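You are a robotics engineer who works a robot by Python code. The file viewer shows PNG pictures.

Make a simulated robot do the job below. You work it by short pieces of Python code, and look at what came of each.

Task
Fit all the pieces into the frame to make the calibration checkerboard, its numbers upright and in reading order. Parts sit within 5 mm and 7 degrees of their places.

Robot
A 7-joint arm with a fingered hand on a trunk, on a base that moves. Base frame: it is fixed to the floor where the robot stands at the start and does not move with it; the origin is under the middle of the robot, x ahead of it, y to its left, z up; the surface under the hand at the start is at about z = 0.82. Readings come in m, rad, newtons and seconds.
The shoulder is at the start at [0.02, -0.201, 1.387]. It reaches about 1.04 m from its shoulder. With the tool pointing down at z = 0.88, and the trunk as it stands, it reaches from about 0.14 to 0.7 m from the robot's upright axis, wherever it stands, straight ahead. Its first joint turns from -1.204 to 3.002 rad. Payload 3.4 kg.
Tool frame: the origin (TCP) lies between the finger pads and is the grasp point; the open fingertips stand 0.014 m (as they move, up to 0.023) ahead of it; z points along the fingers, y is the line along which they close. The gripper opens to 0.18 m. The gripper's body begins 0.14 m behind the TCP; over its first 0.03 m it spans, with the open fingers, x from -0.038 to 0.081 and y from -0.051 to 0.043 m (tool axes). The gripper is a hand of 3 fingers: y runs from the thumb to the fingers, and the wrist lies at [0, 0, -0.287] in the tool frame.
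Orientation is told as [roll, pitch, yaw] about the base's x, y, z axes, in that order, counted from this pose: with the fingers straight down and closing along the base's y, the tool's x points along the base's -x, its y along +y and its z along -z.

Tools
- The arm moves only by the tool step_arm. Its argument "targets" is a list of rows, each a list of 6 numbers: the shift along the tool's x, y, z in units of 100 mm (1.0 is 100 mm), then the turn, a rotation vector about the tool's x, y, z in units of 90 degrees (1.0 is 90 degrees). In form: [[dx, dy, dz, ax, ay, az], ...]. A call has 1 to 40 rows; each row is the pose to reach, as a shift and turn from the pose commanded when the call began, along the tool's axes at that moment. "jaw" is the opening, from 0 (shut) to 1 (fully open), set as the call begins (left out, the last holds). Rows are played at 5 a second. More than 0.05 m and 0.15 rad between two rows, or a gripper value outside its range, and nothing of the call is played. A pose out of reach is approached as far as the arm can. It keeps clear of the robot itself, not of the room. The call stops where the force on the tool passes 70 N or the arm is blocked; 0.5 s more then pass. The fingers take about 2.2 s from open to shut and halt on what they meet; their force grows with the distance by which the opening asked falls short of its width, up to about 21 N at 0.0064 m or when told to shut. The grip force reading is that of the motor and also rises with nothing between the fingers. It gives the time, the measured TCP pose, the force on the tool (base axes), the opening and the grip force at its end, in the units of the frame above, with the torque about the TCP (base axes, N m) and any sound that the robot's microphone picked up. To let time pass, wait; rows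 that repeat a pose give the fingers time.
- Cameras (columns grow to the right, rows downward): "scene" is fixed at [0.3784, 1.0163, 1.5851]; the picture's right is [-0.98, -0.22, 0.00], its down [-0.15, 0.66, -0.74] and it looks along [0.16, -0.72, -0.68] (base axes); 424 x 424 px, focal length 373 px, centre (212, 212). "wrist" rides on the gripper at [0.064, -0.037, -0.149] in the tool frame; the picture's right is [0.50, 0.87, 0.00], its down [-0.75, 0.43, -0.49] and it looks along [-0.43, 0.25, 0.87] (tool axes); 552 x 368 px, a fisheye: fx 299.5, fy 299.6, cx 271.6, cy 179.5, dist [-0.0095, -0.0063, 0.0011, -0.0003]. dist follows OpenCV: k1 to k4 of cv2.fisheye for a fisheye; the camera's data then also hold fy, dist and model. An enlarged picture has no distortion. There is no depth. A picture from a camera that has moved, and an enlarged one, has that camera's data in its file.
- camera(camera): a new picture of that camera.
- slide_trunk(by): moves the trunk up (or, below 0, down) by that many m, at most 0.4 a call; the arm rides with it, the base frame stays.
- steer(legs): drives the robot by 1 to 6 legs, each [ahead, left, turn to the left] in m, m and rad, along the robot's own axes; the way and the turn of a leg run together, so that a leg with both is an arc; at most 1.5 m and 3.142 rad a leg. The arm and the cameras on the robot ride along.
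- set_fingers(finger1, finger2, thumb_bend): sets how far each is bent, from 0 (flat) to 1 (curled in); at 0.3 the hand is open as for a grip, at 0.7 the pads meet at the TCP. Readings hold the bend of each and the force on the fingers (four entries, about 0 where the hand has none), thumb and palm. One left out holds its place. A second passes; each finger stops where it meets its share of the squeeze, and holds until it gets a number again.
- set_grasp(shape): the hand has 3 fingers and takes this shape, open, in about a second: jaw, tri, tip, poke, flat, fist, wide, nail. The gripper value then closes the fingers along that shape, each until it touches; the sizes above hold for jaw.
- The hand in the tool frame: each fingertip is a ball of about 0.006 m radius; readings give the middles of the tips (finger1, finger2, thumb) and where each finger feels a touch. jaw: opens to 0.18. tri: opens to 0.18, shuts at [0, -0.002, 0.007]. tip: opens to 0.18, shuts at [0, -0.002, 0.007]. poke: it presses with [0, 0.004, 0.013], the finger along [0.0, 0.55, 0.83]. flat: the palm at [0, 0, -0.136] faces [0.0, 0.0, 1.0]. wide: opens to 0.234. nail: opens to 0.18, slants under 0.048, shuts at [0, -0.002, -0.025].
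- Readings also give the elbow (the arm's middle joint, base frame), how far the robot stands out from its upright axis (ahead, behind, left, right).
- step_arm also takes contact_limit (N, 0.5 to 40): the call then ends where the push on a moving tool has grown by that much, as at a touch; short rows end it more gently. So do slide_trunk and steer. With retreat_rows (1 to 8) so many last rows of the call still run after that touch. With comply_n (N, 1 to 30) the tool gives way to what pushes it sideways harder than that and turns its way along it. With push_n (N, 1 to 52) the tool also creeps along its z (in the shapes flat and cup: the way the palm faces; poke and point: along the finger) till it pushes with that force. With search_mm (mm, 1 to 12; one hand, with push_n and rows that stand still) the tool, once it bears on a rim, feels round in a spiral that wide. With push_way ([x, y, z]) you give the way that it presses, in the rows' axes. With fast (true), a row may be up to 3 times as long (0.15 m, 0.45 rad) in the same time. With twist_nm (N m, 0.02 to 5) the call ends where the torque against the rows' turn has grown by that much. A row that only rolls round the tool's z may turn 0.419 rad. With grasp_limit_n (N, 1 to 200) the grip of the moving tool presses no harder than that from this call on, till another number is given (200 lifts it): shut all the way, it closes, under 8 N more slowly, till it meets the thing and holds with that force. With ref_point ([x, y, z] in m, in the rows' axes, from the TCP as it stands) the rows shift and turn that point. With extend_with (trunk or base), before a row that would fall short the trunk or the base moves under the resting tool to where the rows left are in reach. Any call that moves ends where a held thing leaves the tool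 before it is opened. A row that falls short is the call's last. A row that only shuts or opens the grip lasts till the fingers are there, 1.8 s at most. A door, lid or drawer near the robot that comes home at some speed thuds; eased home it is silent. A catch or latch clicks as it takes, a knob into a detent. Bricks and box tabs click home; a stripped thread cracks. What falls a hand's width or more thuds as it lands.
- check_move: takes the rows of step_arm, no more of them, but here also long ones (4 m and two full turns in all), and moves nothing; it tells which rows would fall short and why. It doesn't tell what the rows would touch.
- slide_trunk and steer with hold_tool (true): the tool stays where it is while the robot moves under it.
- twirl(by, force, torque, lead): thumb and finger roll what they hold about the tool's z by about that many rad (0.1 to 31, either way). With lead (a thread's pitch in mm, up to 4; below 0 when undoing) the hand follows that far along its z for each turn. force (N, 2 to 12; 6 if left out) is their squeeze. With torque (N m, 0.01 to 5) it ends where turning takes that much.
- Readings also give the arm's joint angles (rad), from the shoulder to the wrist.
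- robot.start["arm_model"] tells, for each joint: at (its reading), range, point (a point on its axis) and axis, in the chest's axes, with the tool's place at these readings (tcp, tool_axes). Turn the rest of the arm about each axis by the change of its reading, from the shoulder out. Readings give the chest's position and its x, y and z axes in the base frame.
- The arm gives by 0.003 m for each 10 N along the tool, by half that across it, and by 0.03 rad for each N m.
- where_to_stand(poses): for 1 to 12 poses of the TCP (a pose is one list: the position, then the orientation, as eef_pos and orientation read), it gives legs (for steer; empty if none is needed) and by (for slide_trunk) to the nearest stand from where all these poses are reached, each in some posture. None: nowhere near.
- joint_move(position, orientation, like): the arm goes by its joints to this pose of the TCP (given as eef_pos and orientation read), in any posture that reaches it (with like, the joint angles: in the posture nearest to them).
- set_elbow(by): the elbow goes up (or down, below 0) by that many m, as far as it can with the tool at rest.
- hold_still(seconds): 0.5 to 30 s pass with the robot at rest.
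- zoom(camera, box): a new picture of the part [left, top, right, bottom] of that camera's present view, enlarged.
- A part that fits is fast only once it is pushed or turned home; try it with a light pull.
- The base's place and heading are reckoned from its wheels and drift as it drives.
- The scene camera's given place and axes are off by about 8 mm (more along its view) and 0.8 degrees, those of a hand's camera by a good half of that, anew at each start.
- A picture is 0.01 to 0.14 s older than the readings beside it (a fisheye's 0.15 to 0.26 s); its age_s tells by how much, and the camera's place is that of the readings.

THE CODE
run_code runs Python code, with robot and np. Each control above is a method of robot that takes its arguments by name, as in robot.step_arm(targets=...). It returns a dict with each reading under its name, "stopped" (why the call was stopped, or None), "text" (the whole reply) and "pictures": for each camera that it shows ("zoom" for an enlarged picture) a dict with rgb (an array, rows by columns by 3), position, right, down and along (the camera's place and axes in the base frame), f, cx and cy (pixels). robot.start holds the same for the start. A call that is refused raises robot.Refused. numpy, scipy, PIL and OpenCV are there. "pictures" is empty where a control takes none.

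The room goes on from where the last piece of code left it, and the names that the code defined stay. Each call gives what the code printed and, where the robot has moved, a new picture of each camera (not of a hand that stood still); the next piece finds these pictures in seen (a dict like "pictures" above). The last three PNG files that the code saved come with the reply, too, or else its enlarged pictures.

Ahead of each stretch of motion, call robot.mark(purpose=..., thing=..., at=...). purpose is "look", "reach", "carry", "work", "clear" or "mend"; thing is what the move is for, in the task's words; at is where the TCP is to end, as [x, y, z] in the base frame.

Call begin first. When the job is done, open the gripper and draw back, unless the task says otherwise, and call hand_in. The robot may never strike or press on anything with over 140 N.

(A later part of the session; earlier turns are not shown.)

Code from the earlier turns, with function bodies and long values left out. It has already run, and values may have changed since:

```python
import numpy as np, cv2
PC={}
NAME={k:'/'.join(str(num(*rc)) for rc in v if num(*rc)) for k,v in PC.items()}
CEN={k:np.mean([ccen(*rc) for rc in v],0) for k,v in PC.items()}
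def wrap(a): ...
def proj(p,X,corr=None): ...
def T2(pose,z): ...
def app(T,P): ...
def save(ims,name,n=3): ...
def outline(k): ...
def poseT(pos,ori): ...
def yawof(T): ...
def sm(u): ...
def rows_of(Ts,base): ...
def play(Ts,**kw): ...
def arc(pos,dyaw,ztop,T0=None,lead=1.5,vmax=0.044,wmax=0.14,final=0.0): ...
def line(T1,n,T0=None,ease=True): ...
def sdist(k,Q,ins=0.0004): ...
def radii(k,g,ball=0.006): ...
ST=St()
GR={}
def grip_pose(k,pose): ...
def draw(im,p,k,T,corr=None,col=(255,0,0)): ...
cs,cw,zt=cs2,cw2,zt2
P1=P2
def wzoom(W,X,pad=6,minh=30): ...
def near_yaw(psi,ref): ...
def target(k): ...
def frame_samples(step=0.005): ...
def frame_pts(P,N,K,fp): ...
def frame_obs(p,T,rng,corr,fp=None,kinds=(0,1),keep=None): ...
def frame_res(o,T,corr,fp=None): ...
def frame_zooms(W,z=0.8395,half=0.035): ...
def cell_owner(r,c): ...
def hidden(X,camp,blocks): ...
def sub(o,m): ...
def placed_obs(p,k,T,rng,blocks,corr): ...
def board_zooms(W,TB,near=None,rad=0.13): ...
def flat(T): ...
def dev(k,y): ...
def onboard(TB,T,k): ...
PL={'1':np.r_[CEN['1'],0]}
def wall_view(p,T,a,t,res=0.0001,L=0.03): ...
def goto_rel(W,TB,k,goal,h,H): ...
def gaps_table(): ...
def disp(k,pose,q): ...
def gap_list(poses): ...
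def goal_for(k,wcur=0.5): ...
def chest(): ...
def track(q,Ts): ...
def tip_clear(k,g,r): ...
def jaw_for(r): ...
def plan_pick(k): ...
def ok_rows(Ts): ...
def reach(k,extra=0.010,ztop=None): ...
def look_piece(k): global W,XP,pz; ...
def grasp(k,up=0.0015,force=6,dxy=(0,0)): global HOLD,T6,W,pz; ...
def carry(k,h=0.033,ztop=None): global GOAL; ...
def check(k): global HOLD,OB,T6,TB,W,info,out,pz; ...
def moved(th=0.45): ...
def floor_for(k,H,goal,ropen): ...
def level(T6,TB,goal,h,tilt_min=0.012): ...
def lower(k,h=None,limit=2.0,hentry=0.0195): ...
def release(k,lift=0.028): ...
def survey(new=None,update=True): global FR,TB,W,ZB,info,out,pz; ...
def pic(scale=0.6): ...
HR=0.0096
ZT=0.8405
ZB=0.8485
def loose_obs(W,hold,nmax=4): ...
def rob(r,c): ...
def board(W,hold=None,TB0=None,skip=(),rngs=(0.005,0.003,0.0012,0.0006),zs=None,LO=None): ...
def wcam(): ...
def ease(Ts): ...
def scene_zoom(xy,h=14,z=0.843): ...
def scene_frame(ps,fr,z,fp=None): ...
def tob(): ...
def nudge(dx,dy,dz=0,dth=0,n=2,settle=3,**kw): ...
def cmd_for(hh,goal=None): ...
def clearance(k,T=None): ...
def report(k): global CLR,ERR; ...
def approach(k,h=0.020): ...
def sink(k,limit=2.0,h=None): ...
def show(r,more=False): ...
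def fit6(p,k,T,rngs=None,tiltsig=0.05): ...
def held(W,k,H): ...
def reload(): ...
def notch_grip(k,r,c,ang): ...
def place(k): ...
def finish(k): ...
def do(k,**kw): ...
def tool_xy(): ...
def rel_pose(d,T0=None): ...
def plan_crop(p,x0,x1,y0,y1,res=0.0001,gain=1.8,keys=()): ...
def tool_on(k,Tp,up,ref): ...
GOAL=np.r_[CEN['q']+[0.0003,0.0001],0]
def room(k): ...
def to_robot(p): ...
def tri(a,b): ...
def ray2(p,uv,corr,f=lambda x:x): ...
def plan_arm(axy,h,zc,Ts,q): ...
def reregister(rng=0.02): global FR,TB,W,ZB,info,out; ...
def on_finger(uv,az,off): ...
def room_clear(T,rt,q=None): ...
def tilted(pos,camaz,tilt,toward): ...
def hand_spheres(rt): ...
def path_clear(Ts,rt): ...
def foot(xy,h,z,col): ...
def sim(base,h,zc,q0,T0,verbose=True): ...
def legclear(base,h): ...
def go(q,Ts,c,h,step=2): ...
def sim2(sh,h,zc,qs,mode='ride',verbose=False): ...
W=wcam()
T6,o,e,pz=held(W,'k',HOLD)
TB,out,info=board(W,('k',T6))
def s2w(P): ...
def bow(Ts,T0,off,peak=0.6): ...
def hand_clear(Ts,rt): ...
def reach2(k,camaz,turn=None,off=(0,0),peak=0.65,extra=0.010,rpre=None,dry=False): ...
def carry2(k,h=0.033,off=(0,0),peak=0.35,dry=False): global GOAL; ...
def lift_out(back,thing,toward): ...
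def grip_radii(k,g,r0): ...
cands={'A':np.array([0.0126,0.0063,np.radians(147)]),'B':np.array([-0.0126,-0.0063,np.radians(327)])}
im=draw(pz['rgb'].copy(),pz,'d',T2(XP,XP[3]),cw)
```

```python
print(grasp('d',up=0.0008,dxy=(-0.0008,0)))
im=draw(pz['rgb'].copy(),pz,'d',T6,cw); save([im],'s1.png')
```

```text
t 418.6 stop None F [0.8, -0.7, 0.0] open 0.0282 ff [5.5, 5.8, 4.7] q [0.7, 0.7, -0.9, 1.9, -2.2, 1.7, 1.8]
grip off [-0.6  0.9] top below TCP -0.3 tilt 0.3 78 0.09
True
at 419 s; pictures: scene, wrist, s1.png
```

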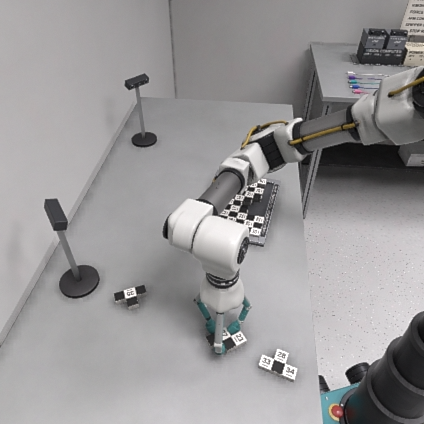

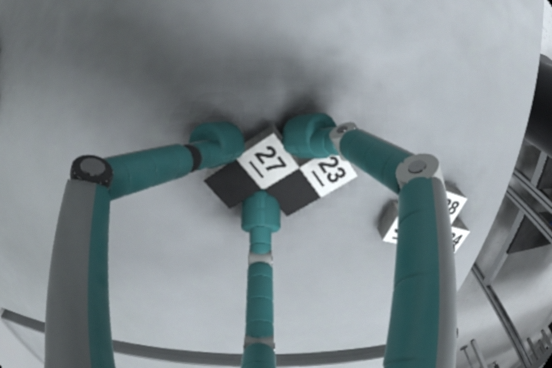

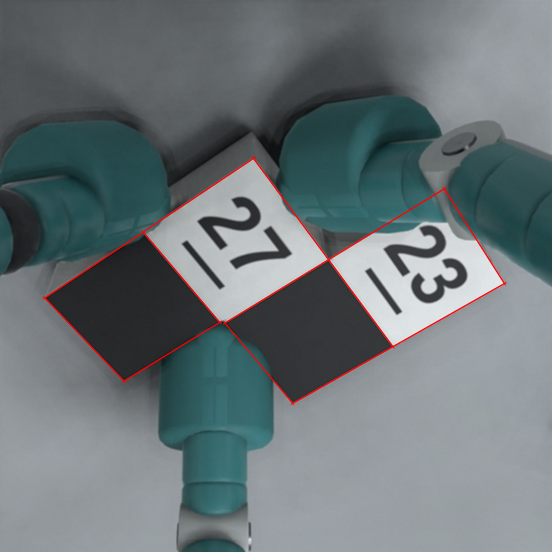

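```python
if carry2('d'):
    report('d'); approach('d'); print(align('d'))
pic()
```

```text
goal [-0.63  1.02 -0.36] least gap 0.5
room [0.423 0.263] 23
t 424.0 stop None F [0.0, 0.6, -0.5] open 0.028 ff [5.6, 7.3, 4.6] q [0.5, 1.9, -1.2, 2.1, -1.6, 0.8, -1.2]
slip [0.5, -0.3, -0.1, -10.3, 17.3, 6.9] held 72 0.11 board [ 0.5903  0.2857 -1.6621] 0.8484 508 0.3 ON BOARD [2.61, 0.43, 34.4, -1.57, 0.88, -0.37] moved {}
   ERR [3.24, -0.59, -0.01] h 34.4 gaps {'U': (2.63, 'b'), 'L': (4.19, 'm'), 'R': (-1.68, 'i'), 'D': (1.16, 'rim')} pri [0.5, 0.5, -0.5] []
t 425.2 stop None F [0.6, -0.3, -0.4] open 0.0286 ff [5.1, 7.3, 4.9] q [0.5, 1.9, -1.2, 2.1, -1.7, 0.8, -1.1]
slip [-0.3, -0.5, 0.1, 0.7, 3.3, -17.9] held 67 0.16 board [ 0.5907  0.2848 -1.6612] 0.8482 507 0.26 ON BOARD [-1.92, -0.11, 20.22, 0.23, 0.52, -1.35] moved {'s': [1.19, 2.47, 0.8]}
   ERR [-1.29, -1.13, -0.99] h 20.22 gaps {'U': (2.38, 'b'), 'L': (-0.89, 'm'), 'R': (2.54, 'i'), 'D': (1.02, 'rim')} pri [0.9, -0.0, -1.7] []
t 426.1 stop None F [-1.2, 0.7, 0.1] open 0.0286 ff [5.1, 7.3, 4.7] q [0.5, 1.9, -1.2, 2.1, -1.7, 0.8, -1.2]
slip [0.1, -0.1, -0.3, 2.0, -3.2, 1.1] held 60 0.05 board [ 0.5902  0.285  -1.6621] 0.8487 512 0.27 ON BOARD [-0.23, 1.55, 19.6, 0.3, 0.43, -0.27] moved {}
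   ERR [0.4, 0.53, 0.09] h 19.6 gaps {'U': (1.08, 'b'), 'L': (1.52, 'm'), 'R': (1.09, 'i'), 'D': (2.67, 'rim')} pri [0.9, 1.3, -1.6] []
True
at 426 s; pictures: scene, wrist, s1.png
```

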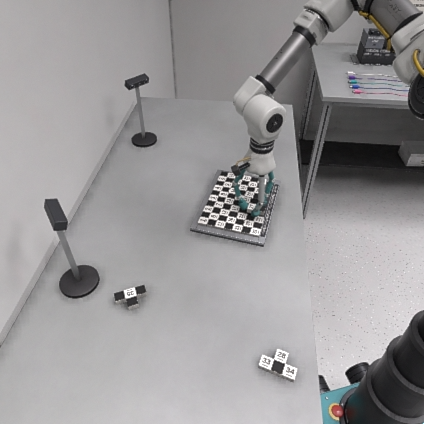

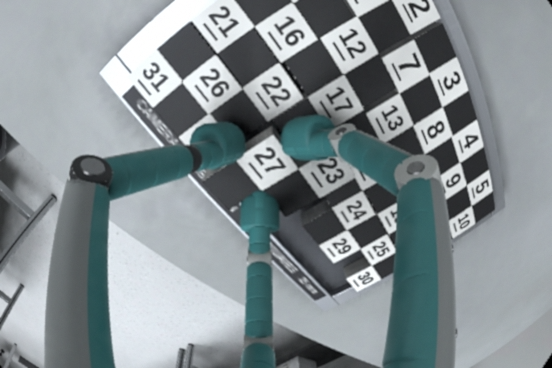

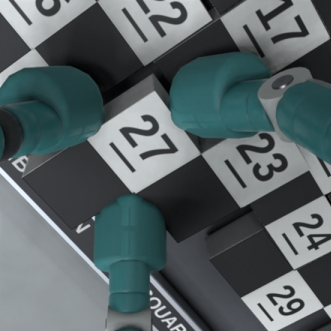

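```python
print(finish('d')); pic()
for a in 'ec': print(a,room(a))
```

```text
sink to 14.0 t 427.3 stop None F [-0.4, 0.1, -0.2] open 0.0285 ff [5.4, 7.2, 4.4] q [0.2, 2.0, -1.0, 2.1, -1.6, 0.7, -1.2]
slip [-0.0, 0.5, 0.0, -4.5, 1.8, 19.8] held 71 0.08 board [ 0.5901  0.2854 -1.6604] 0.8483 507 0.26 ON BOARD [-0.07, 1.98, 14.34, 0.02, 0.44, 0.79] moved {}
   ERR [0.56, 0.96, 1.15] h 14.34 gaps {'U': (0.27, 'b'), 'L': (1.14, 'b'), 'R': (1.18, 'i'), 'D': (2.69, 'rim')} pri [-0.2, 1.8, -0.6] []
t 429.6 stop None F [-1.2, 0.3, -0.2] open 0.0464 ff [0.0, 0.0, 0.0] q [0.2, 2.0, -1.0, 2.1, -1.6, 0.7, -1.2]
board [ 0.5897  0.2851 -1.6609] 0.8497 509 0.29 moved {}
RESTS d [-0.91, -0.12, 0.24] 51 0.25 6D [-0.89, -0.17, -0.29, -0.57, -0.81, 0.38] 0.09 match 0.56
done
e ('x -1.50..1.04 y -1.05..0.64', {'U': 'd', 'L': 'd', 'R': 'o', 'D': None})
c ('x -0.28..0.91 y -1.05..0.63', {'U': 'q', 'L': 'o', 'R': 'q', 'D': None})
at 430 s; pictures: scene, wrist, s1.png
```

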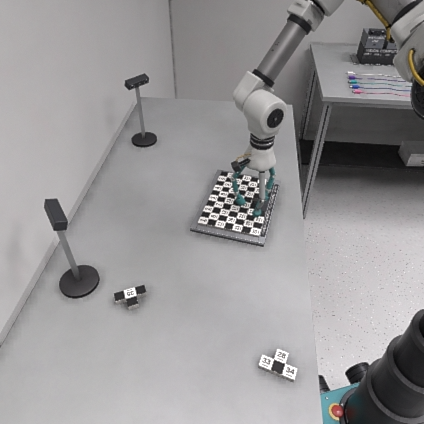

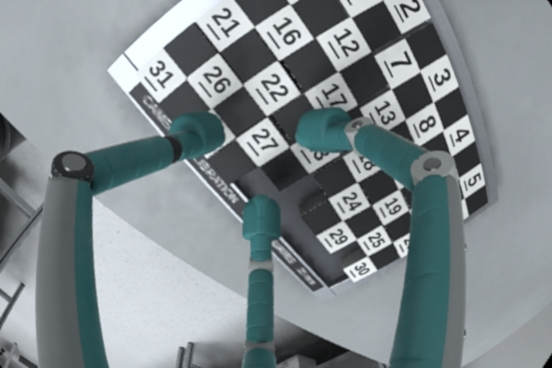

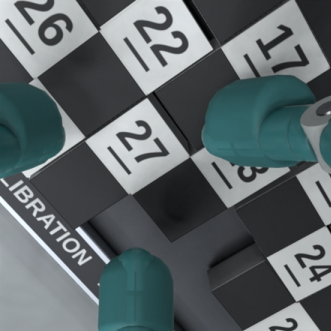

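```python
print(HR, robot.start['bend'], ST.r['bend'])
print(reach2('c',121,-127,rpre=0.034)); P1['c']=XP[:3].copy(); print(ST.r['elbow'])
im=draw(pz['rgb'].copy(),pz,'c',T2(XP,XP[3]),cw); save([im],'s1.png')
```

```text
0.0096 [0.3, 0.3, 0.3] [0.6, 0.6, 0.6]
reach 35 turn 71 then -127 room [0.22 0.05] tip clear 0.2866 16
t 433.5 stop None F [0.1, 0.6, 0.2] open 0.0552 ff [0.0, 0.1, 0.0] q [0.9, 0.7, -0.8, 1.2, -2.2, 1.7, -2.4]
seen [-1.7  1.9] 0.07 z 0.8402 73 0.33
True
[0.4566, 0.2796, 1.1459]
at 434 s; pictures: scene, wrist, s1.png
```

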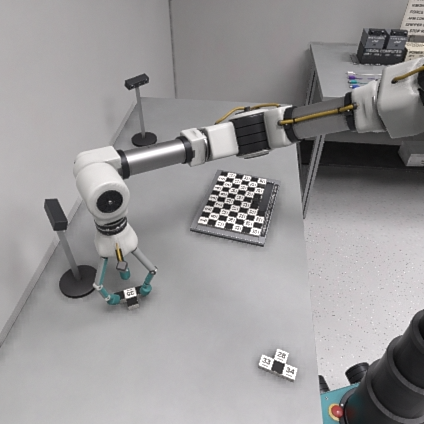

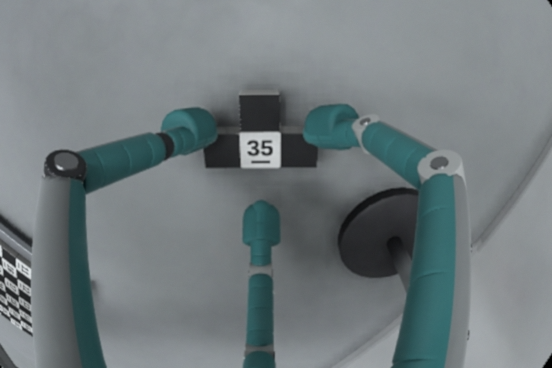

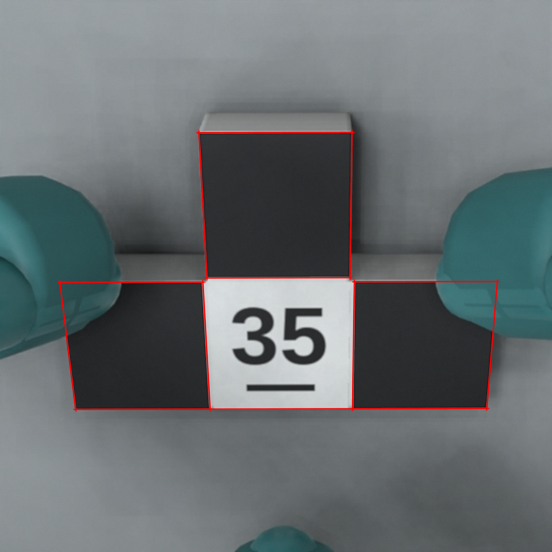

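```python
print(grasp('c',up=0.0018,dxy=(0,0.0008)))
im=draw(pz['rgb'].copy(),pz,'c',T6,cw); save([im],'s1.png'); print(ST.r['bend'],ST.r['fingertips'])
```

```text
t 436.5 stop None F [-0.5, 0.4, 0.5] open 0.0305 ff [4.8, 5.5, 5.6] q [0.9, 0.7, -0.8, 1.2, -2.2, 1.6, -2.4]
grip off [ 0.2 -0.1] top below TCP 1.0 tilt 0.5 71 0.17
True
[0.65, 0.62, 0.64] [[0.0158, 0.0104, 0.007], [-0.0217, 0.0116, 0.0065], [-0.0001, -0.0186, 0.0063]]
at 437 s; pictures: scene, wrist, s1.png
```

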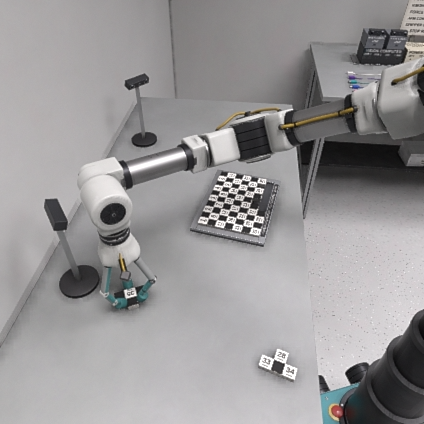

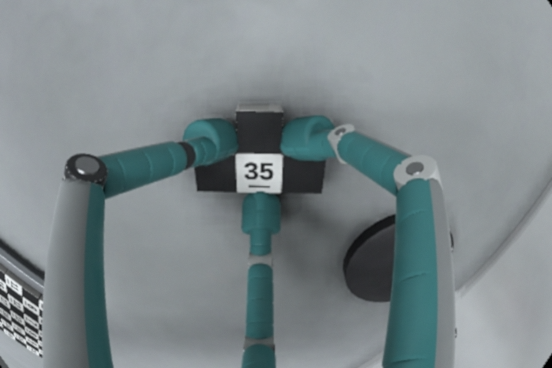

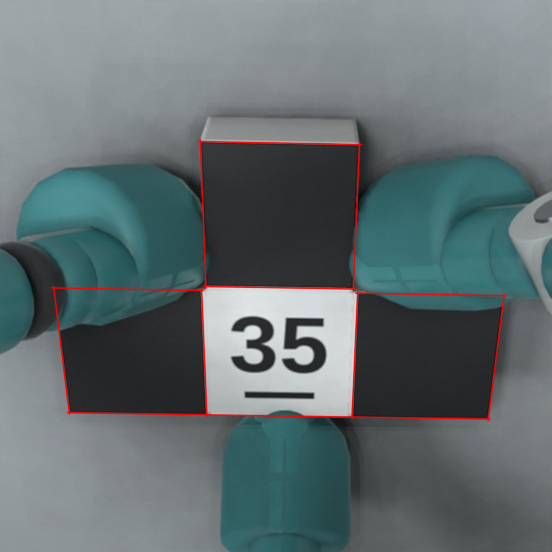

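```python
if carry2('c'):
    GOAL[1]=CEN['c'][1]-0.0004
    report('c'); print(approach('c'))
im=draw(pz['rgb'].copy(),pz,'c',T6,cw); save([im],'s1.png')
```

```text
goal [ 0.2  -0.2  -0.09] least gap 0.49
room [0.223 0.051] 22
t 442.1 stop None F [-0.2, -0.7, -0.3] open 0.0299 ff [6.7, 6.9, 6.6] q [0.2, 2.1, -1.4, 1.9, -1.1, 0.5, -0.9]
slip [0.5, 0.1, -0.2, -1.8, 4.2, 7.6] held 71 0.09 board [ 0.5917  0.2837 -1.6614] 0.8487 414 0.23 ON BOARD [0.18, -2.08, 34.3, -0.1, -0.29, 0.05] moved {}
   ERR [-0.02, -1.68, 0.14] h 34.3 gaps {'U': (2.74, 'q'), 'L': (0.52, 'o'), 'R': (0.7, 'q'), 'D': (-1.08, 'rim')} pri [0.2, 1.3, -0.8] []
t 443.4 stop None F [0.7, -1.0, -0.1] open 0.0299 ff [6.7, 6.8, 6.6] q [0.2, 2.1, -1.4, 1.9, -1.1, 0.4, -0.9]
slip [0.0, 0.0, 0.0, 5.1, 0.5, 0.0] held 73 0.13 board [ 0.5909  0.283  -1.6613] 0.8483 330 0.22 ON BOARD [-0.53, 0.4, 20.0, 0.24, -0.27, 0.07] moved {}
   ERR [-0.73, 0.8, 0.16] h 20.0 gaps {'U': (0.2, 'q'), 'L': (-0.2, 'o'), 'R': (1.43, 'q'), 'D': (1.45, 'rim')} pri [0.4, 0.2, -0.3] []
False
at 443 s; pictures: scene, wrist, s1.png
```

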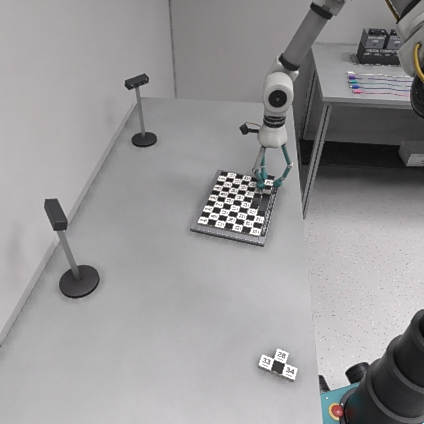

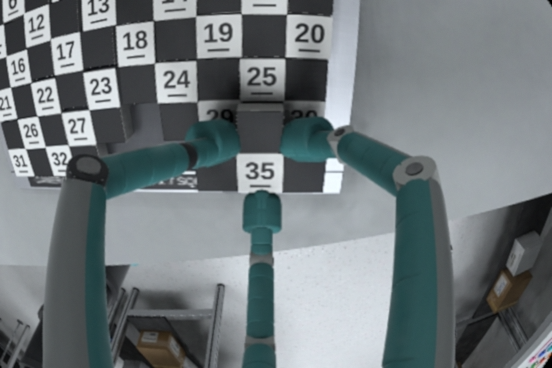

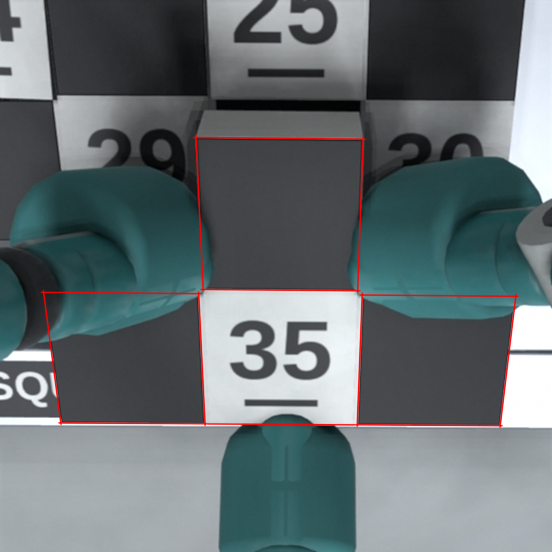

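```python
GOAL[0]=CEN['c'][0]+0.00033; report('c')
print(align('c',tries=1))
X=app(TB,np.array([[0.195,-0.118,0],[0.23,-0.118,0],[0.195,-0.14,0],[0.23,-0.14,0]])); p=wzoom(W,X,pad=4,minh=30); save([p['rgb']],'s1.png')
```

```text
ERR [-0.86, 0.8, 0.16] h 20.0 gaps {'U': (0.2, 'q'), 'L': (-0.2, 'o'), 'R': (1.43, 'q'), 'D': (1.45, 'rim')} pri [0.4, 0.2, -0.3] []
t 444.3 stop None F [-0.3, -0.4, 0.1] open 0.0301 ff [7.1, 6.6, 5.9] q [0.2, 2.1, -1.4, 1.9, -1.1, 0.4, -0.9]
slip [0.0, 0.0, 0.1, -4.8, 0.5, -0.8] held 74 0.07 board [ 0.5911  0.2826 -1.6611] 0.8478 341 0.21 ON BOARD [-0.06, -0.75, 20.58, -0.12, -0.18, -0.44] moved {}
   ERR [-0.39, -0.35, -0.35] h 20.58 gaps {'U': (1.32, 'q'), 'L': (0.31, 'o'), 'R': (0.7, 'q'), 'D': (-0.01, 'rim')} pri [0.1, 0.5, -0.8] []
False
at 444 s; pictures: scene, wrist, s1.png
```

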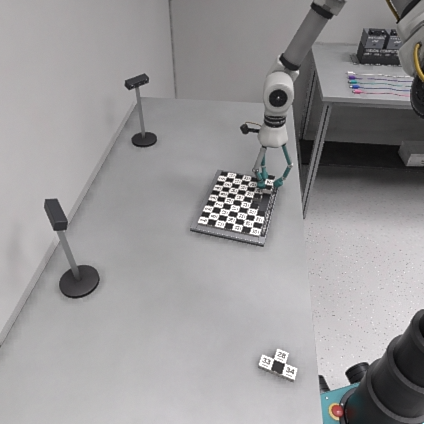

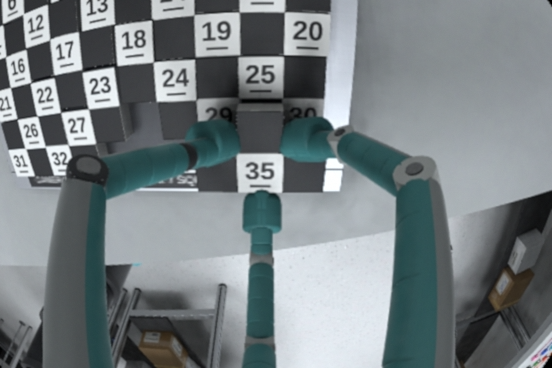

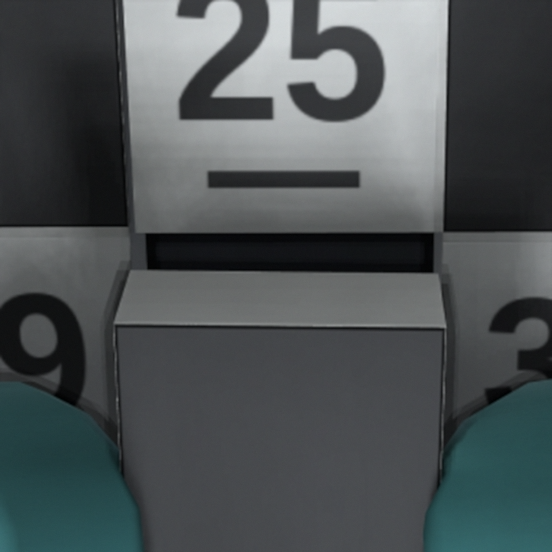

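```python
im=p['rgb'][200:340].astype(np.float32); im=np.clip((im-20)*2.0,0,255).astype(np.uint8); im=cv2.resize(im,None,fx=2,fy=2,interpolation=cv2.INTER_CUBIC)
def mark_(im,X,col):
    uv=(proj(p,X,cw)-[0,200]+0.5)*2
    for q_ in uv: cv2.circle(im,(int(round(q_[0])),int(round(q_[1]))),2,col,-1)
im2=im.copy()
To=TB@T2(PL['o'],0); Tq=TB@T2(PL['q'],0)
mark_(im2,app(To,np.array([[0.2-0.000375,-0.1254-s] for s in(0,0.003,0.006)])-CEN['o']),(255,0,0))
mark_(im2,app(Tq,np.array([[0.225+0.000375,-0.1254-s] for s in(0,0.003,0.006)])-CEN['q']),(255,0,0))
mark_(im2,app(T6,np.c_[np.array([[0.200375,-0.125375],[0.224625,-0.125375]])-CEN['c'],[-0.0175]*2]),(0,255,0))
save([im,im2],'s1.png',1)
g=p['rgb'].mean(2)
for row in (240,250,260,278): print(row,g[row,118:152:2].round().astype(int).tolist(),g[row,428:456:2].round().astype(int).tolist())
```

```text
240 [89, 88, 86, 87, 87, 84, 65, 57, 59, 59, 60, 58, 59, 55, 16, 4, 6] [5, 5, 3, 48, 60, 61, 60, 68, 78, 80, 83, 84, 84, 84]
250 [90, 90, 86, 87, 88, 84, 67, 61, 60, 62, 60, 60, 60, 58, 25, 5, 5] [6, 7, 10, 50, 61, 61, 63, 75, 93, 93, 92, 93, 94, 93]
260 [89, 85, 81, 81, 81, 78, 57, 59, 61, 60, 60, 60, 60, 58, 38, 5, 3] [6, 5, 12, 53, 62, 62, 66, 81, 91, 92, 91, 90, 91, 90]
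278 [61, 59, 54, 43, 50, 96, 103, 100, 101, 99, 99, 99, 100, 99, 101, 101, 100] [109, 109, 107, 108, 110, 98, 70, 58, 62, 61, 61, 71, 83, 87]
at 444 s; pictures: s1.png
```

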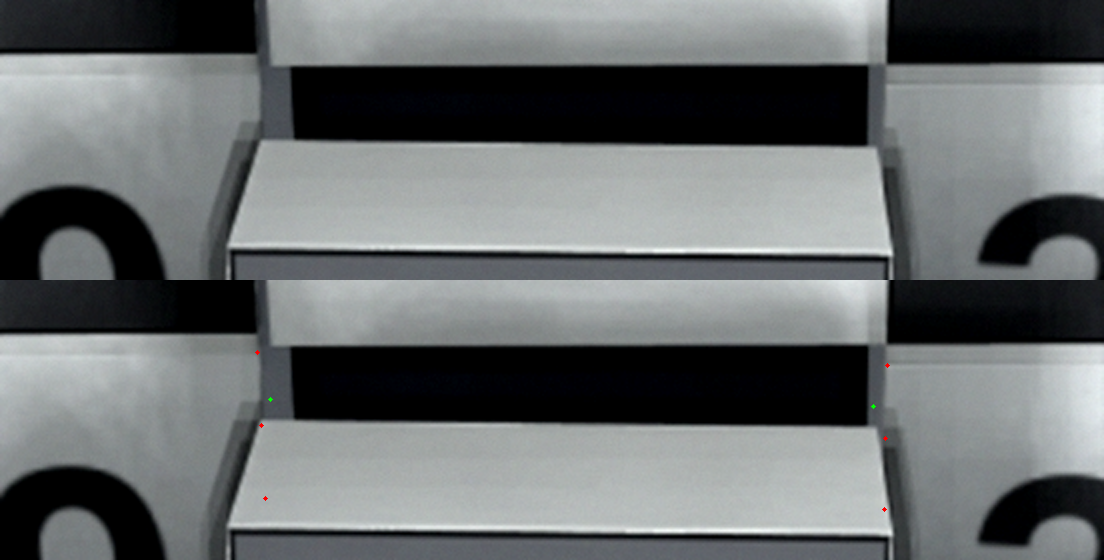

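```python
print(sink('c'))
X=app(TB,np.array([[0.195,-0.118,0],[0.23,-0.118,0],[0.195,-0.14,0],[0.23,-0.14,0]])); p=wzoom(W,X,pad=4,minh=30); save([p['rgb'],pz['rgb']],'s1.png'); print(ST.r['bend'])
```

```text
sink to 12.2 t 445.6 stop None F [-0.1, -0.6, 0.0] open 0.0303 ff [6.5, 6.5, 5.9] q [0.2, 2.1, -1.4, 1.9, -1.1, 0.4, -0.9]
slip [0.2, -0.0, -0.0, -0.4, 5.8, 7.3] held 61 0.07 board [ 0.5914  0.283  -1.6625] 0.848 345 0.19 ON BOARD [0.79, -0.7, 12.21, -0.17, 0.15, -0.07] moved {}
   ERR [0.46, -0.3, 0.02] h 12.21 gaps {'U': (1.36, 'q'), 'L': (1.05, 'o'), 'R': (0.12, 'q'), 'D': (0.27, 'rim')} pri [0.4, 0.7, -0.4] []
True
[0.65, 0.62, 0.64]
at 446 s; pictures: scene, wrist, s1.png
```

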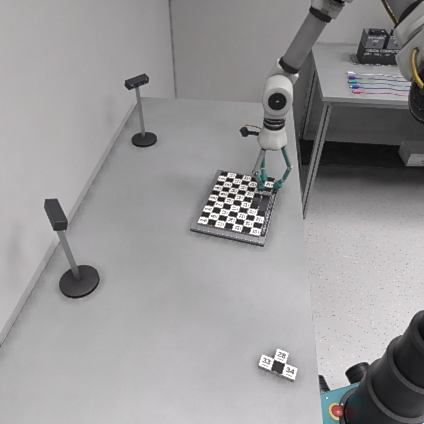

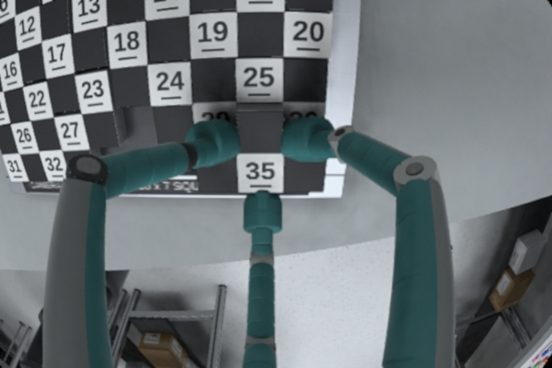

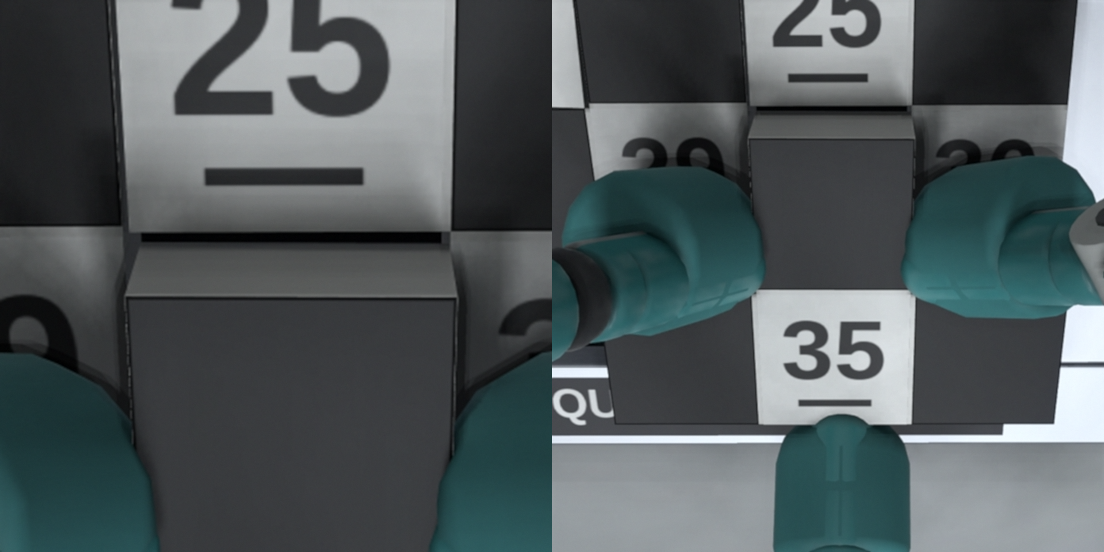

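```python
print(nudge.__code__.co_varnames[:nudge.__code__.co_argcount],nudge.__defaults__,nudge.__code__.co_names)
T1=ST.cmd.copy(); T1[:3,3]+=TB[:3,:3]@np.array([-0.0002,0.0011,0])
robot.mark(purpose='carry',thing='piece '+NAME['c'],at=[*map(float,T1[:3,3])])
r=play([T1]*3); show(r); check('c'); report('c'); pic()
```

```text
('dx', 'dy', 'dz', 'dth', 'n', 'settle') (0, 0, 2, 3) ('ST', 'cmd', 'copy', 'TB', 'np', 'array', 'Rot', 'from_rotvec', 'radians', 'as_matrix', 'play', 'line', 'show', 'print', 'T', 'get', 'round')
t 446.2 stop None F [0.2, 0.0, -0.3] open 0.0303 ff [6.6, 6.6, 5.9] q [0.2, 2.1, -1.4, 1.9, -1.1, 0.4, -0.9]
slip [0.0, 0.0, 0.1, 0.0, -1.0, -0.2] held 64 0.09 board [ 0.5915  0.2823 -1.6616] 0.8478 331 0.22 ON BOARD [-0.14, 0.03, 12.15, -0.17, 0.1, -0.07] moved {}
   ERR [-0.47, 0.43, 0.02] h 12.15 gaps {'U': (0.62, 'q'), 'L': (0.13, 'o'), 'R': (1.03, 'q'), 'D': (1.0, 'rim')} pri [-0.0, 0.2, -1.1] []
at 446 s; pictures: scene, wrist, s1.png
```

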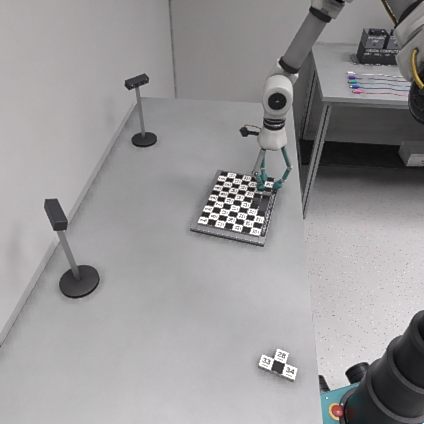

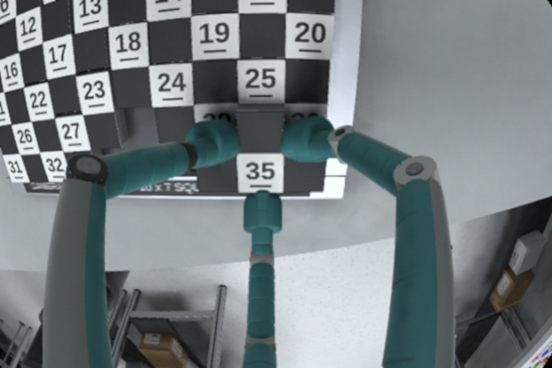

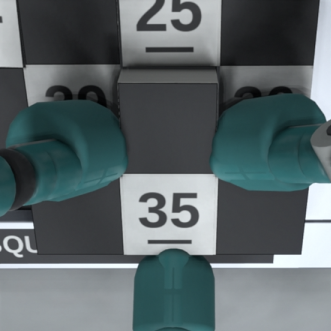

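```python
ok=release('c'); remap(); print(ok); pic(1.0); print(room('e'))
```

```text
t 448.8 stop None F [0.2, 0.3, -0.6] open 0.0472 ff [0.0, 0.1, 0.1] q [0.2, 2.1, -1.4, 1.9, -1.1, 0.5, -0.9]
board [ 0.5907  0.2827 -1.6629] 0.8486 370 0.21 moved {}
RESTS c [0.53, 0.66, 0.59] 49 0.22 6D [0.55, 0.78, 0.28, 0.02, 0.31, 0.47] 0.09 match 0.5
True
('x -1.56..1.03 y -1.05..0.64', {'U': 'd', 'L': 'd', 'R': 'o', 'D': None})
at 449 s; pictures: scene, wrist, s1.png
```

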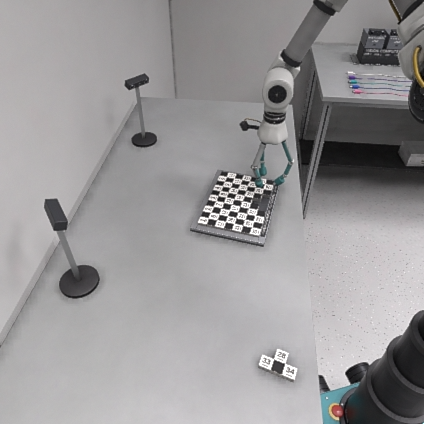

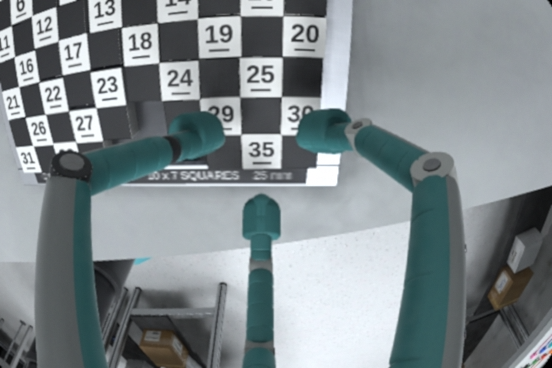

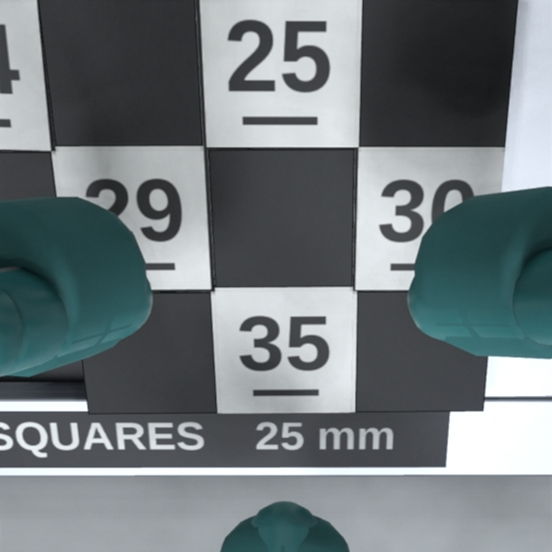

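```python
xa,pa=grip_pose('e',P1['e']); xb,pb=grip_pose('e',target('e')); y=yawof(ST.cmd); d0=wrap(pb-pa)
for m_ in(0,-1,1):
    dy=near_yaw(pa,y)-y+m_*2*np.pi/3; A=arc([*xa,ZT+0.002],dy,ZT+0.055,vmax=0.042); q,m1=track(np.array(ST.r['joint angles']),A); B=arc([*xb,ZB+0.02],d0,ZB+0.05,A[-1]); q2,m2=track(q,B)
    print('  ',round(np.degrees(dy)),round(np.degrees(d0)),'cam az',round(np.degrees(y+dy)+210)%360,q.round(1).tolist(),q2.round(1).tolist(),np.minimum(m1,m2).round(2).tolist(),robot.check_move(targets=rows_of(A,ST.cmd))['text'][:330].split('\n')[0])
print(ST.r['chest position'],ST.r['trunk travel left (down, up)'])
```

```text
23 97 cam az 18 [-1.3, 2.8, 0.8, 2.1, -1.7, 0.8, 0.8] [0.0, 2.1, -1.1, 2.0, -1.3, 0.4, -2.7] [-0.18, -0.25, 1.15, 0.14, 1.04, 1.16, 0.31] every row is in reach
   -97 97 cam az 258 [-1.0, 3.3, 0.2, 2.3, 0.1, -0.2, 1.3] [-0.0, 2.1, -1.1, 2.0, -1.2, 0.4, -0.6] [0.15, -0.76, 1.15, 0.04, 1.57, 1.53, 1.72] every row is in reach
   143 97 cam az 138 [0.5, 0.5, -0.9, 2.1, -2.3, 1.9, -1.9] [0.3, 2.0, -1.2, 2.0, -1.4, 0.6, -4.7] [0.94, 0.42, 1.15, 0.13, 0.54, -0.02, -1.71] every row is in reach
[0.0261, 0.5456, 1.3138] [-0.42, 0.122]
at 449 s; pictures: scene, wrist
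```

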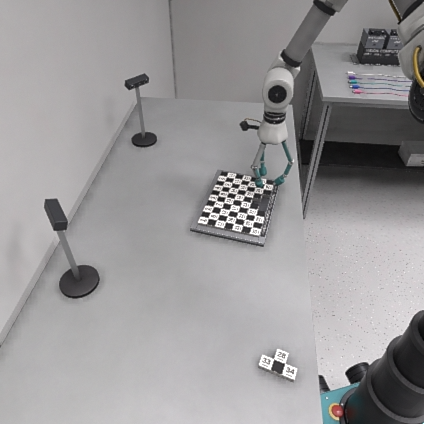

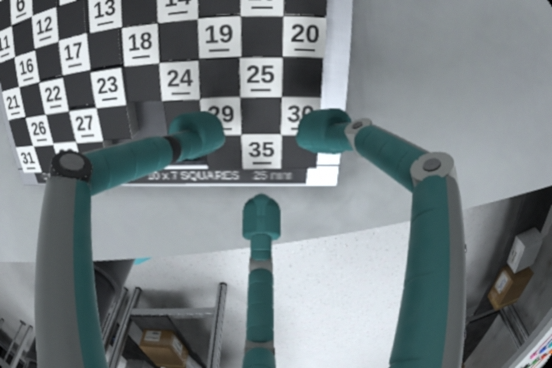

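```python
print(reach2('e',258,97,off=(0.05,0.008),peak=0.55,rpre=0.034)); print(ST.r['elbow'],ST.r['eef_pos'],ST.cmd[:3,3])
im=draw(pz['rgb'].copy(),pz,'e',T2(XP,XP[3]),cw); save([im],'s1.png')
```

```text
reach 28/33/34 turn -97 then 97 room [0.468 0.325] tip clear 9 20
t 455.6 stop None F [-0.5, 0.2, 0.5] open 0.0561 ff [0.0, 0.1, 0.0] q [1.0, 0.6, -1.4, 2.1, -2.0, 1.6, 2.6]
seen [-2.5 -1.8] 0.04 z 0.8405 79 0.31
True
[0.4728, 0.3178, 1.1447] [0.3434, 0.6466, 0.8676] [0.33679794 0.64377803 0.8685    ]
at 456 s; pictures: scene, wrist, s1.png
```

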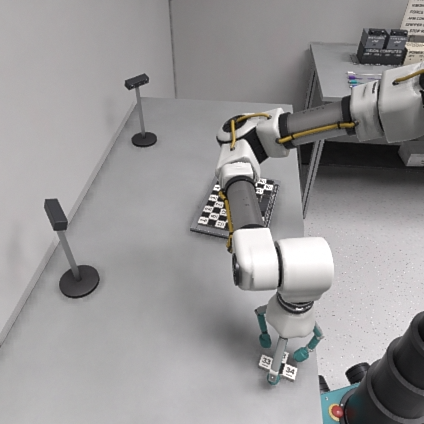

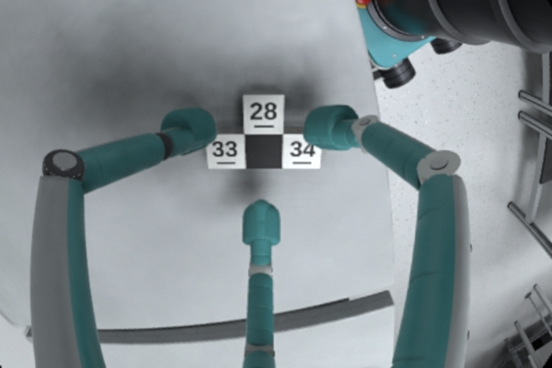

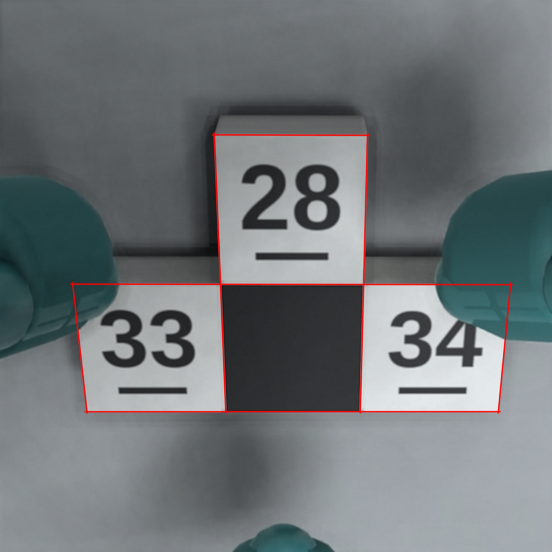

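```python
P1['e']=XP[:3].copy()
print(grasp('e',up=0.0018,dxy=(0,0.0008)))
im=draw(pz['rgb'].copy(),pz,'e',T6,cw); save([im],'s1.png')
```

```text
t 458.6 stop None F [0.4, 0.4, 0.3] open 0.0307 ff [4.9, 6.3, 5.0] q [1.0, 0.6, -1.4, 2.1, -2.1, 1.6, 2.6]
grip off [-1.4 -0.8] top below TCP 1.2 tilt 0.5 77 0.14
True
at 459 s; pictures: scene, wrist, s1.png
```

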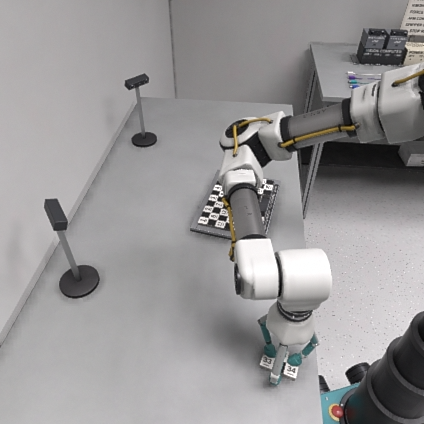

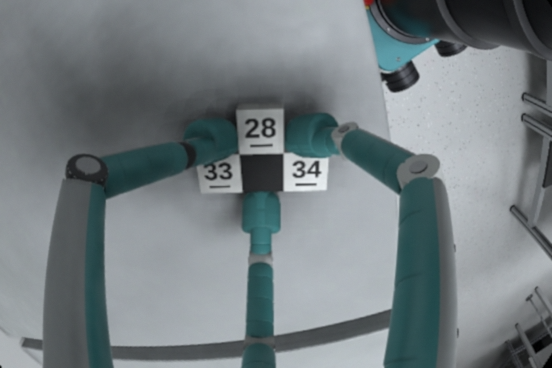

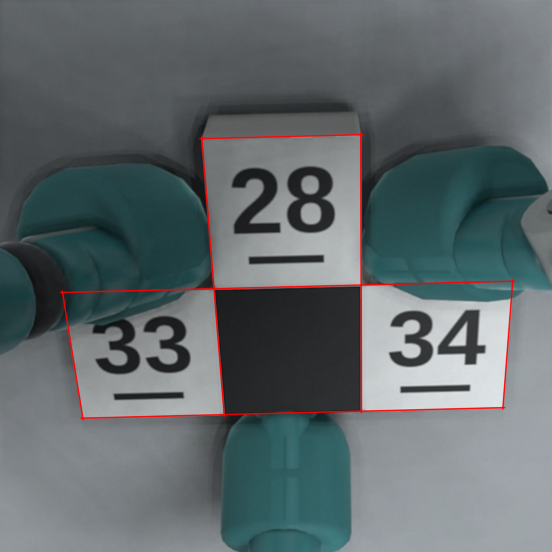

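```python
if carry2('e',off=(0.04,0.006),peak=0.45):
    GOAL[1]=CEN['e'][1]-0.0003
    report('e'); print(approach('e'))
im=draw(pz['rgb'].copy(),pz,'e',T6,cw); save([im],'s1.png')
```

```text
goal [-0.33 -0.29  0.13] least gap 0.68
room [0.465 0.327] 18
t 463.7 stop None F [0.9, -0.2, -0.9] open 0.0308 ff [5.7, 7.1, 5.6] q [1.0, 2.0, -1.6, 2.0, -1.6, 0.9, -0.4]
slip [-0.3, -0.3, 0.6, 27.4, 1.1, -17.3] held 73 0.08 board [ 0.5909  0.2835 -1.66  ] 0.8491 337 0.22 ON BOARD [-0.8, -1.46, 34.19, 0.54, 0.06, -1.33] moved {}
   ERR [-0.47, -1.16, -1.46] h 34.19 gaps {'U': (1.12, 'd'), 'L': (0.34, 'd'), 'R': (1.14, 'o'), 'D': (-1.15, 'rim')} pri [0.6, 1.2, -0.3] []
t 464.9 stop None F [-0.1, -0.4, -0.2] open 0.0302 ff [5.6, 7.5, 5.3] q [0.9, 2.0, -1.6, 2.0, -1.6, 0.9, -0.4]
slip [0.3, -0.2, 0.1, 8.8, 4.1, -0.8] held 75 0.06 board [ 0.5911  0.2827 -1.6622] 0.848 321 0.21 ON BOARD [-0.37, -0.36, 20.87, 0.9, 0.32, -0.02] moved {}
   ERR [-0.04, -0.06, -0.15] h 20.87 gaps {'U': (0.8, 'd'), 'L': (1.12, 'd'), 'R': (1.46, 'o'), 'D': (0.87, 'rim')} pri [0.3, 0.2, -0.7] []
True
at 465 s; pictures: scene, wrist, s1.png
```

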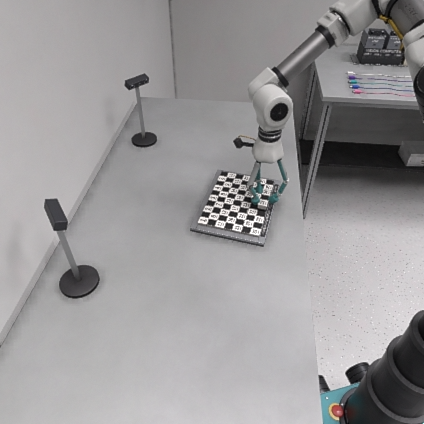

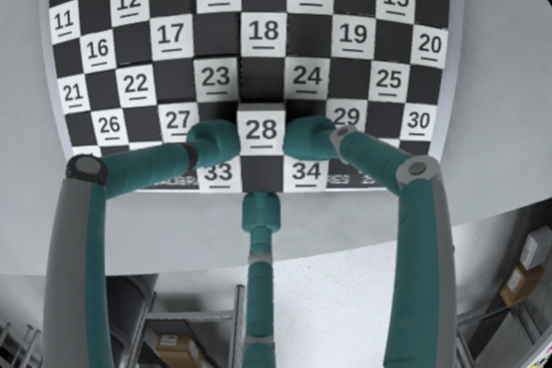

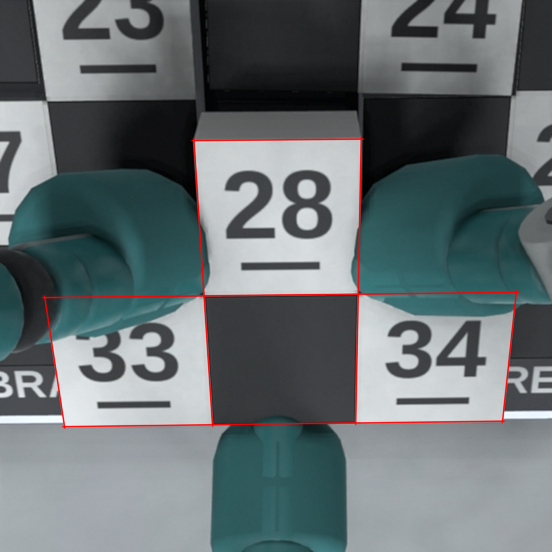

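```python
ok=sink('e'); print(ok)
if ok and CLR['D'][0]>0.6:
    ok=release('e'); remap(); print(ok)
pic(1.0)
```

```text
sink to 12.6 t 466.3 stop None F [-0.2, 0.8, -0.4] open 0.0302 ff [5.6, 7.4, 5.3] q [0.4, 2.0, -1.3, 2.0, -1.5, 0.6, -0.4]
slip [0.2, -0.2, -0.1, -2.3, 10.1, -7.1] held 74 0.07 board [ 0.5907  0.2829 -1.662 ] 0.8485 315 0.17 ON BOARD [0.0, -0.21, 12.15, 0.78, 0.86, -0.4] moved {'c': [0.61, 0.35, 2.93]}
   ERR [0.33, 0.09, -0.53] h 12.15 gaps {'U': (0.43, 'd'), 'L': (1.26, 'd'), 'R': (1.0, 'o'), 'D': (0.74, 'rim')} pri [0.5, 0.3, -0.3] []
True
t 468.9 stop None F [1.3, 0.3, -0.7] open 0.0451 ff [0.0, 0.0, 0.1] q [0.2, 2.0, -1.2, 2.0, -1.4, 0.5, -0.5]
board [ 0.5904  0.2834 -1.6599] 0.8491 333 0.25 moved {}
RESTS e [0.69, 0.99, -0.3] 50 0.09 6D [0.7, 0.95, -0.13, -0.22, 0.04, -0.32] 0.04 match 0.47
True
at 469 s; pictures: scene, wrist, s1.png
```

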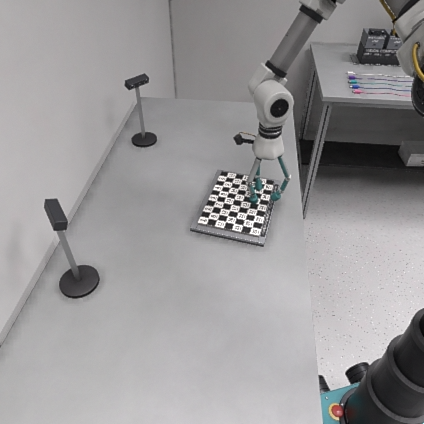

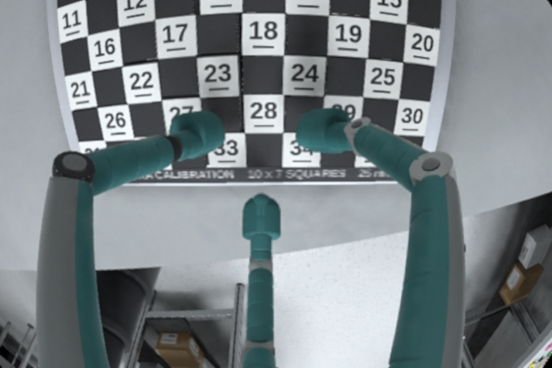

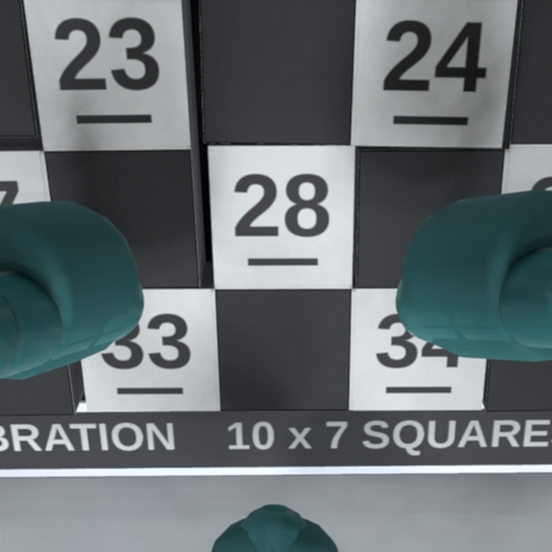

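```python
T1=poseT(ST.cmd[:3,3]+[0.07,0.0,0.135],[0,0,yawof(ST.cmd)]); Ts=line(T1,7)
for i,T in enumerate(Ts): T[:2,3]=ST.cmd[:2,3]+(T1[:2,3]-ST.cmd[:2,3])*sm((i+1)/7)**1.5
ok_rows(Ts)
robot.mark(purpose='clear',thing='calibration checkerboard',at=[*map(float,T1[:3,3])])
r=play(ease(Ts),jaw=1.0); show(r)
W=wcam(); TB,out,info=board(W,None); print(flat(TB).round(4),TB[2,3].round(4),info['n'],round(info['e'],2),len(PL),len(PC))
for a in PC:
    p=wzoom(W,app(TB@T2(PL[a],0),outline(a)),pad=8)
    if p is None: print(a,'not in view'); continue
    Tn,o,e=fit_placed(p,a,PL[a]); T6n,o6,e6=fit_placed(p,a,PL[a],True)
    print(NAME.get(a,a),dev(a,flat(np.linalg.inv(TB)@Tn)).tolist(),len(o['P']),round(e,2),'6D',onboard(TB,T6n,a).tolist()[2:5],'kept',dev(a,PL[a]).tolist())
save([plan_view(half=(0.15,0.115))],'s1.png')
save([scene_zoom(app(TB,[0.125,-0.0875,0])[:2],50) ] if False else [cv2.resize(robot.zoom(camera='scene',box=[185,160,287,252])['pictures']['zoom']['rgb'],None,fx=2,fy=2,interpolation=cv2.INTER_CUBIC)],'s2.png')
```

```text
t 471.0 stop None F [0.4, -0.5, 0.0] open 0.18 ff [0.0, 0.0, 0.0] q [0.3, 2.2, -1.0, 2.0, -1.1, 0.9, -0.7]
[ 0.5914  0.282  -1.6614] 0.8497 861 0.3 21 21
1 [-0.17, 0.87, 0.36] 18 0.1 6D [0.0, 0.12, 0.01] kept [-0.3, 0.9, 0.17]
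2/6 [-0.44, 0.97, -0.09] 51 0.12 6D [-0.41, 0.25, -0.57] kept [-0.38, 0.96, -0.03]
3/8 [2.1, 0.77, 0.16] 47 0.14 6D [4.63, -3.36, -5.76] kept [2.16, 0.68, 0.23]
4 [1.64, 0.73, 1.25] 36 1.0 6D [1.72, 4.26, -3.29] kept [1.54, 0.57, 0.45]
5/10 [0.98, 0.81, 0.05] 66 0.2 6D [0.35, 0.29, -0.02] kept [0.89, 0.9, 0.0]
11 [-0.51, -0.24, 0.01] 27 0.04 6D [-0.04, -0.22, 0.09] kept [-0.48, -0.21, 0.13]
7/13 [2.37, 1.28, -0.45] 18 0.05 6D [0.0, 0.01, -0.02] kept [2.34, 1.23, -0.5]
9 [1.22, 1.18, 0.72] 18 0.08 6D [-0.0, -0.27, -0.15] kept [1.17, 1.26, 0.68]
12 [-1.17, 1.68, -0.08] 18 0.11 6D [0.0, 0.33, -0.34] kept [-1.2, 1.7, -0.04]
14 [1.71, 0.34, -0.56] 18 0.09 6D [-0.0, -0.06, -0.21] kept [1.69, 0.36, -0.48]
15/19/20 [0.96, 0.33, 0.03] 34 0.13 6D [1.85, -0.41, 1.1] kept [0.99, 0.44, -0.04]
16/21 [-0.52, 0.11, -0.01] 27 0.19 6D [0.13, -0.04, 0.19] kept [-0.49, 0.14, 0.09]
17 [-1.05, 2.03, -0.4] 18 0.05 6D [0.0, 0.08, -0.19] kept [-1.06, 2.02, -0.38]
18/24 [0.72, 0.32, -1.35] 18 0.19 6D [0.01, -0.02, -0.1] kept [0.65, 0.21, -1.34]
22/32 [-1.29, 0.04, -0.04] 36 0.11 6D [0.92, 0.43, 0.14] kept [-1.25, 0.11, -0.01]
23/27 [-1.19, 0.49, 0.27] 31 0.14 6D [-3.8, -1.97, -0.51] kept [-0.96, -0.11, 0.23]
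29 [0.86, 0.21, -0.03] 18 0.14 6D [-0.01, -0.16, -0.47] kept [0.31, 0.28, 0.4]
25/30 [0.12, 0.22, 0.07] 27 0.11 6D [0.45, 0.18, 0.02] kept [0.14, 0.14, 0.18]
26/31 [-0.53, -0.37, -0.03] 53 0.18 6D [0.26, 0.05, 0.12] kept [-0.49, -0.29, -0.05]
28/33/34 [0.79, 0.93, -0.24] 46 0.19 6D [0.32, -0.22, 0.22] kept [0.69, 0.99, -0.3]
35 [0.43, 0.64, 0.61] 59 0.26 6D [0.53, 0.03, 0.29] kept [0.53, 0.66, 0.59]
at 471 s; pictures: scene, wrist, s1.png, s2.png
```

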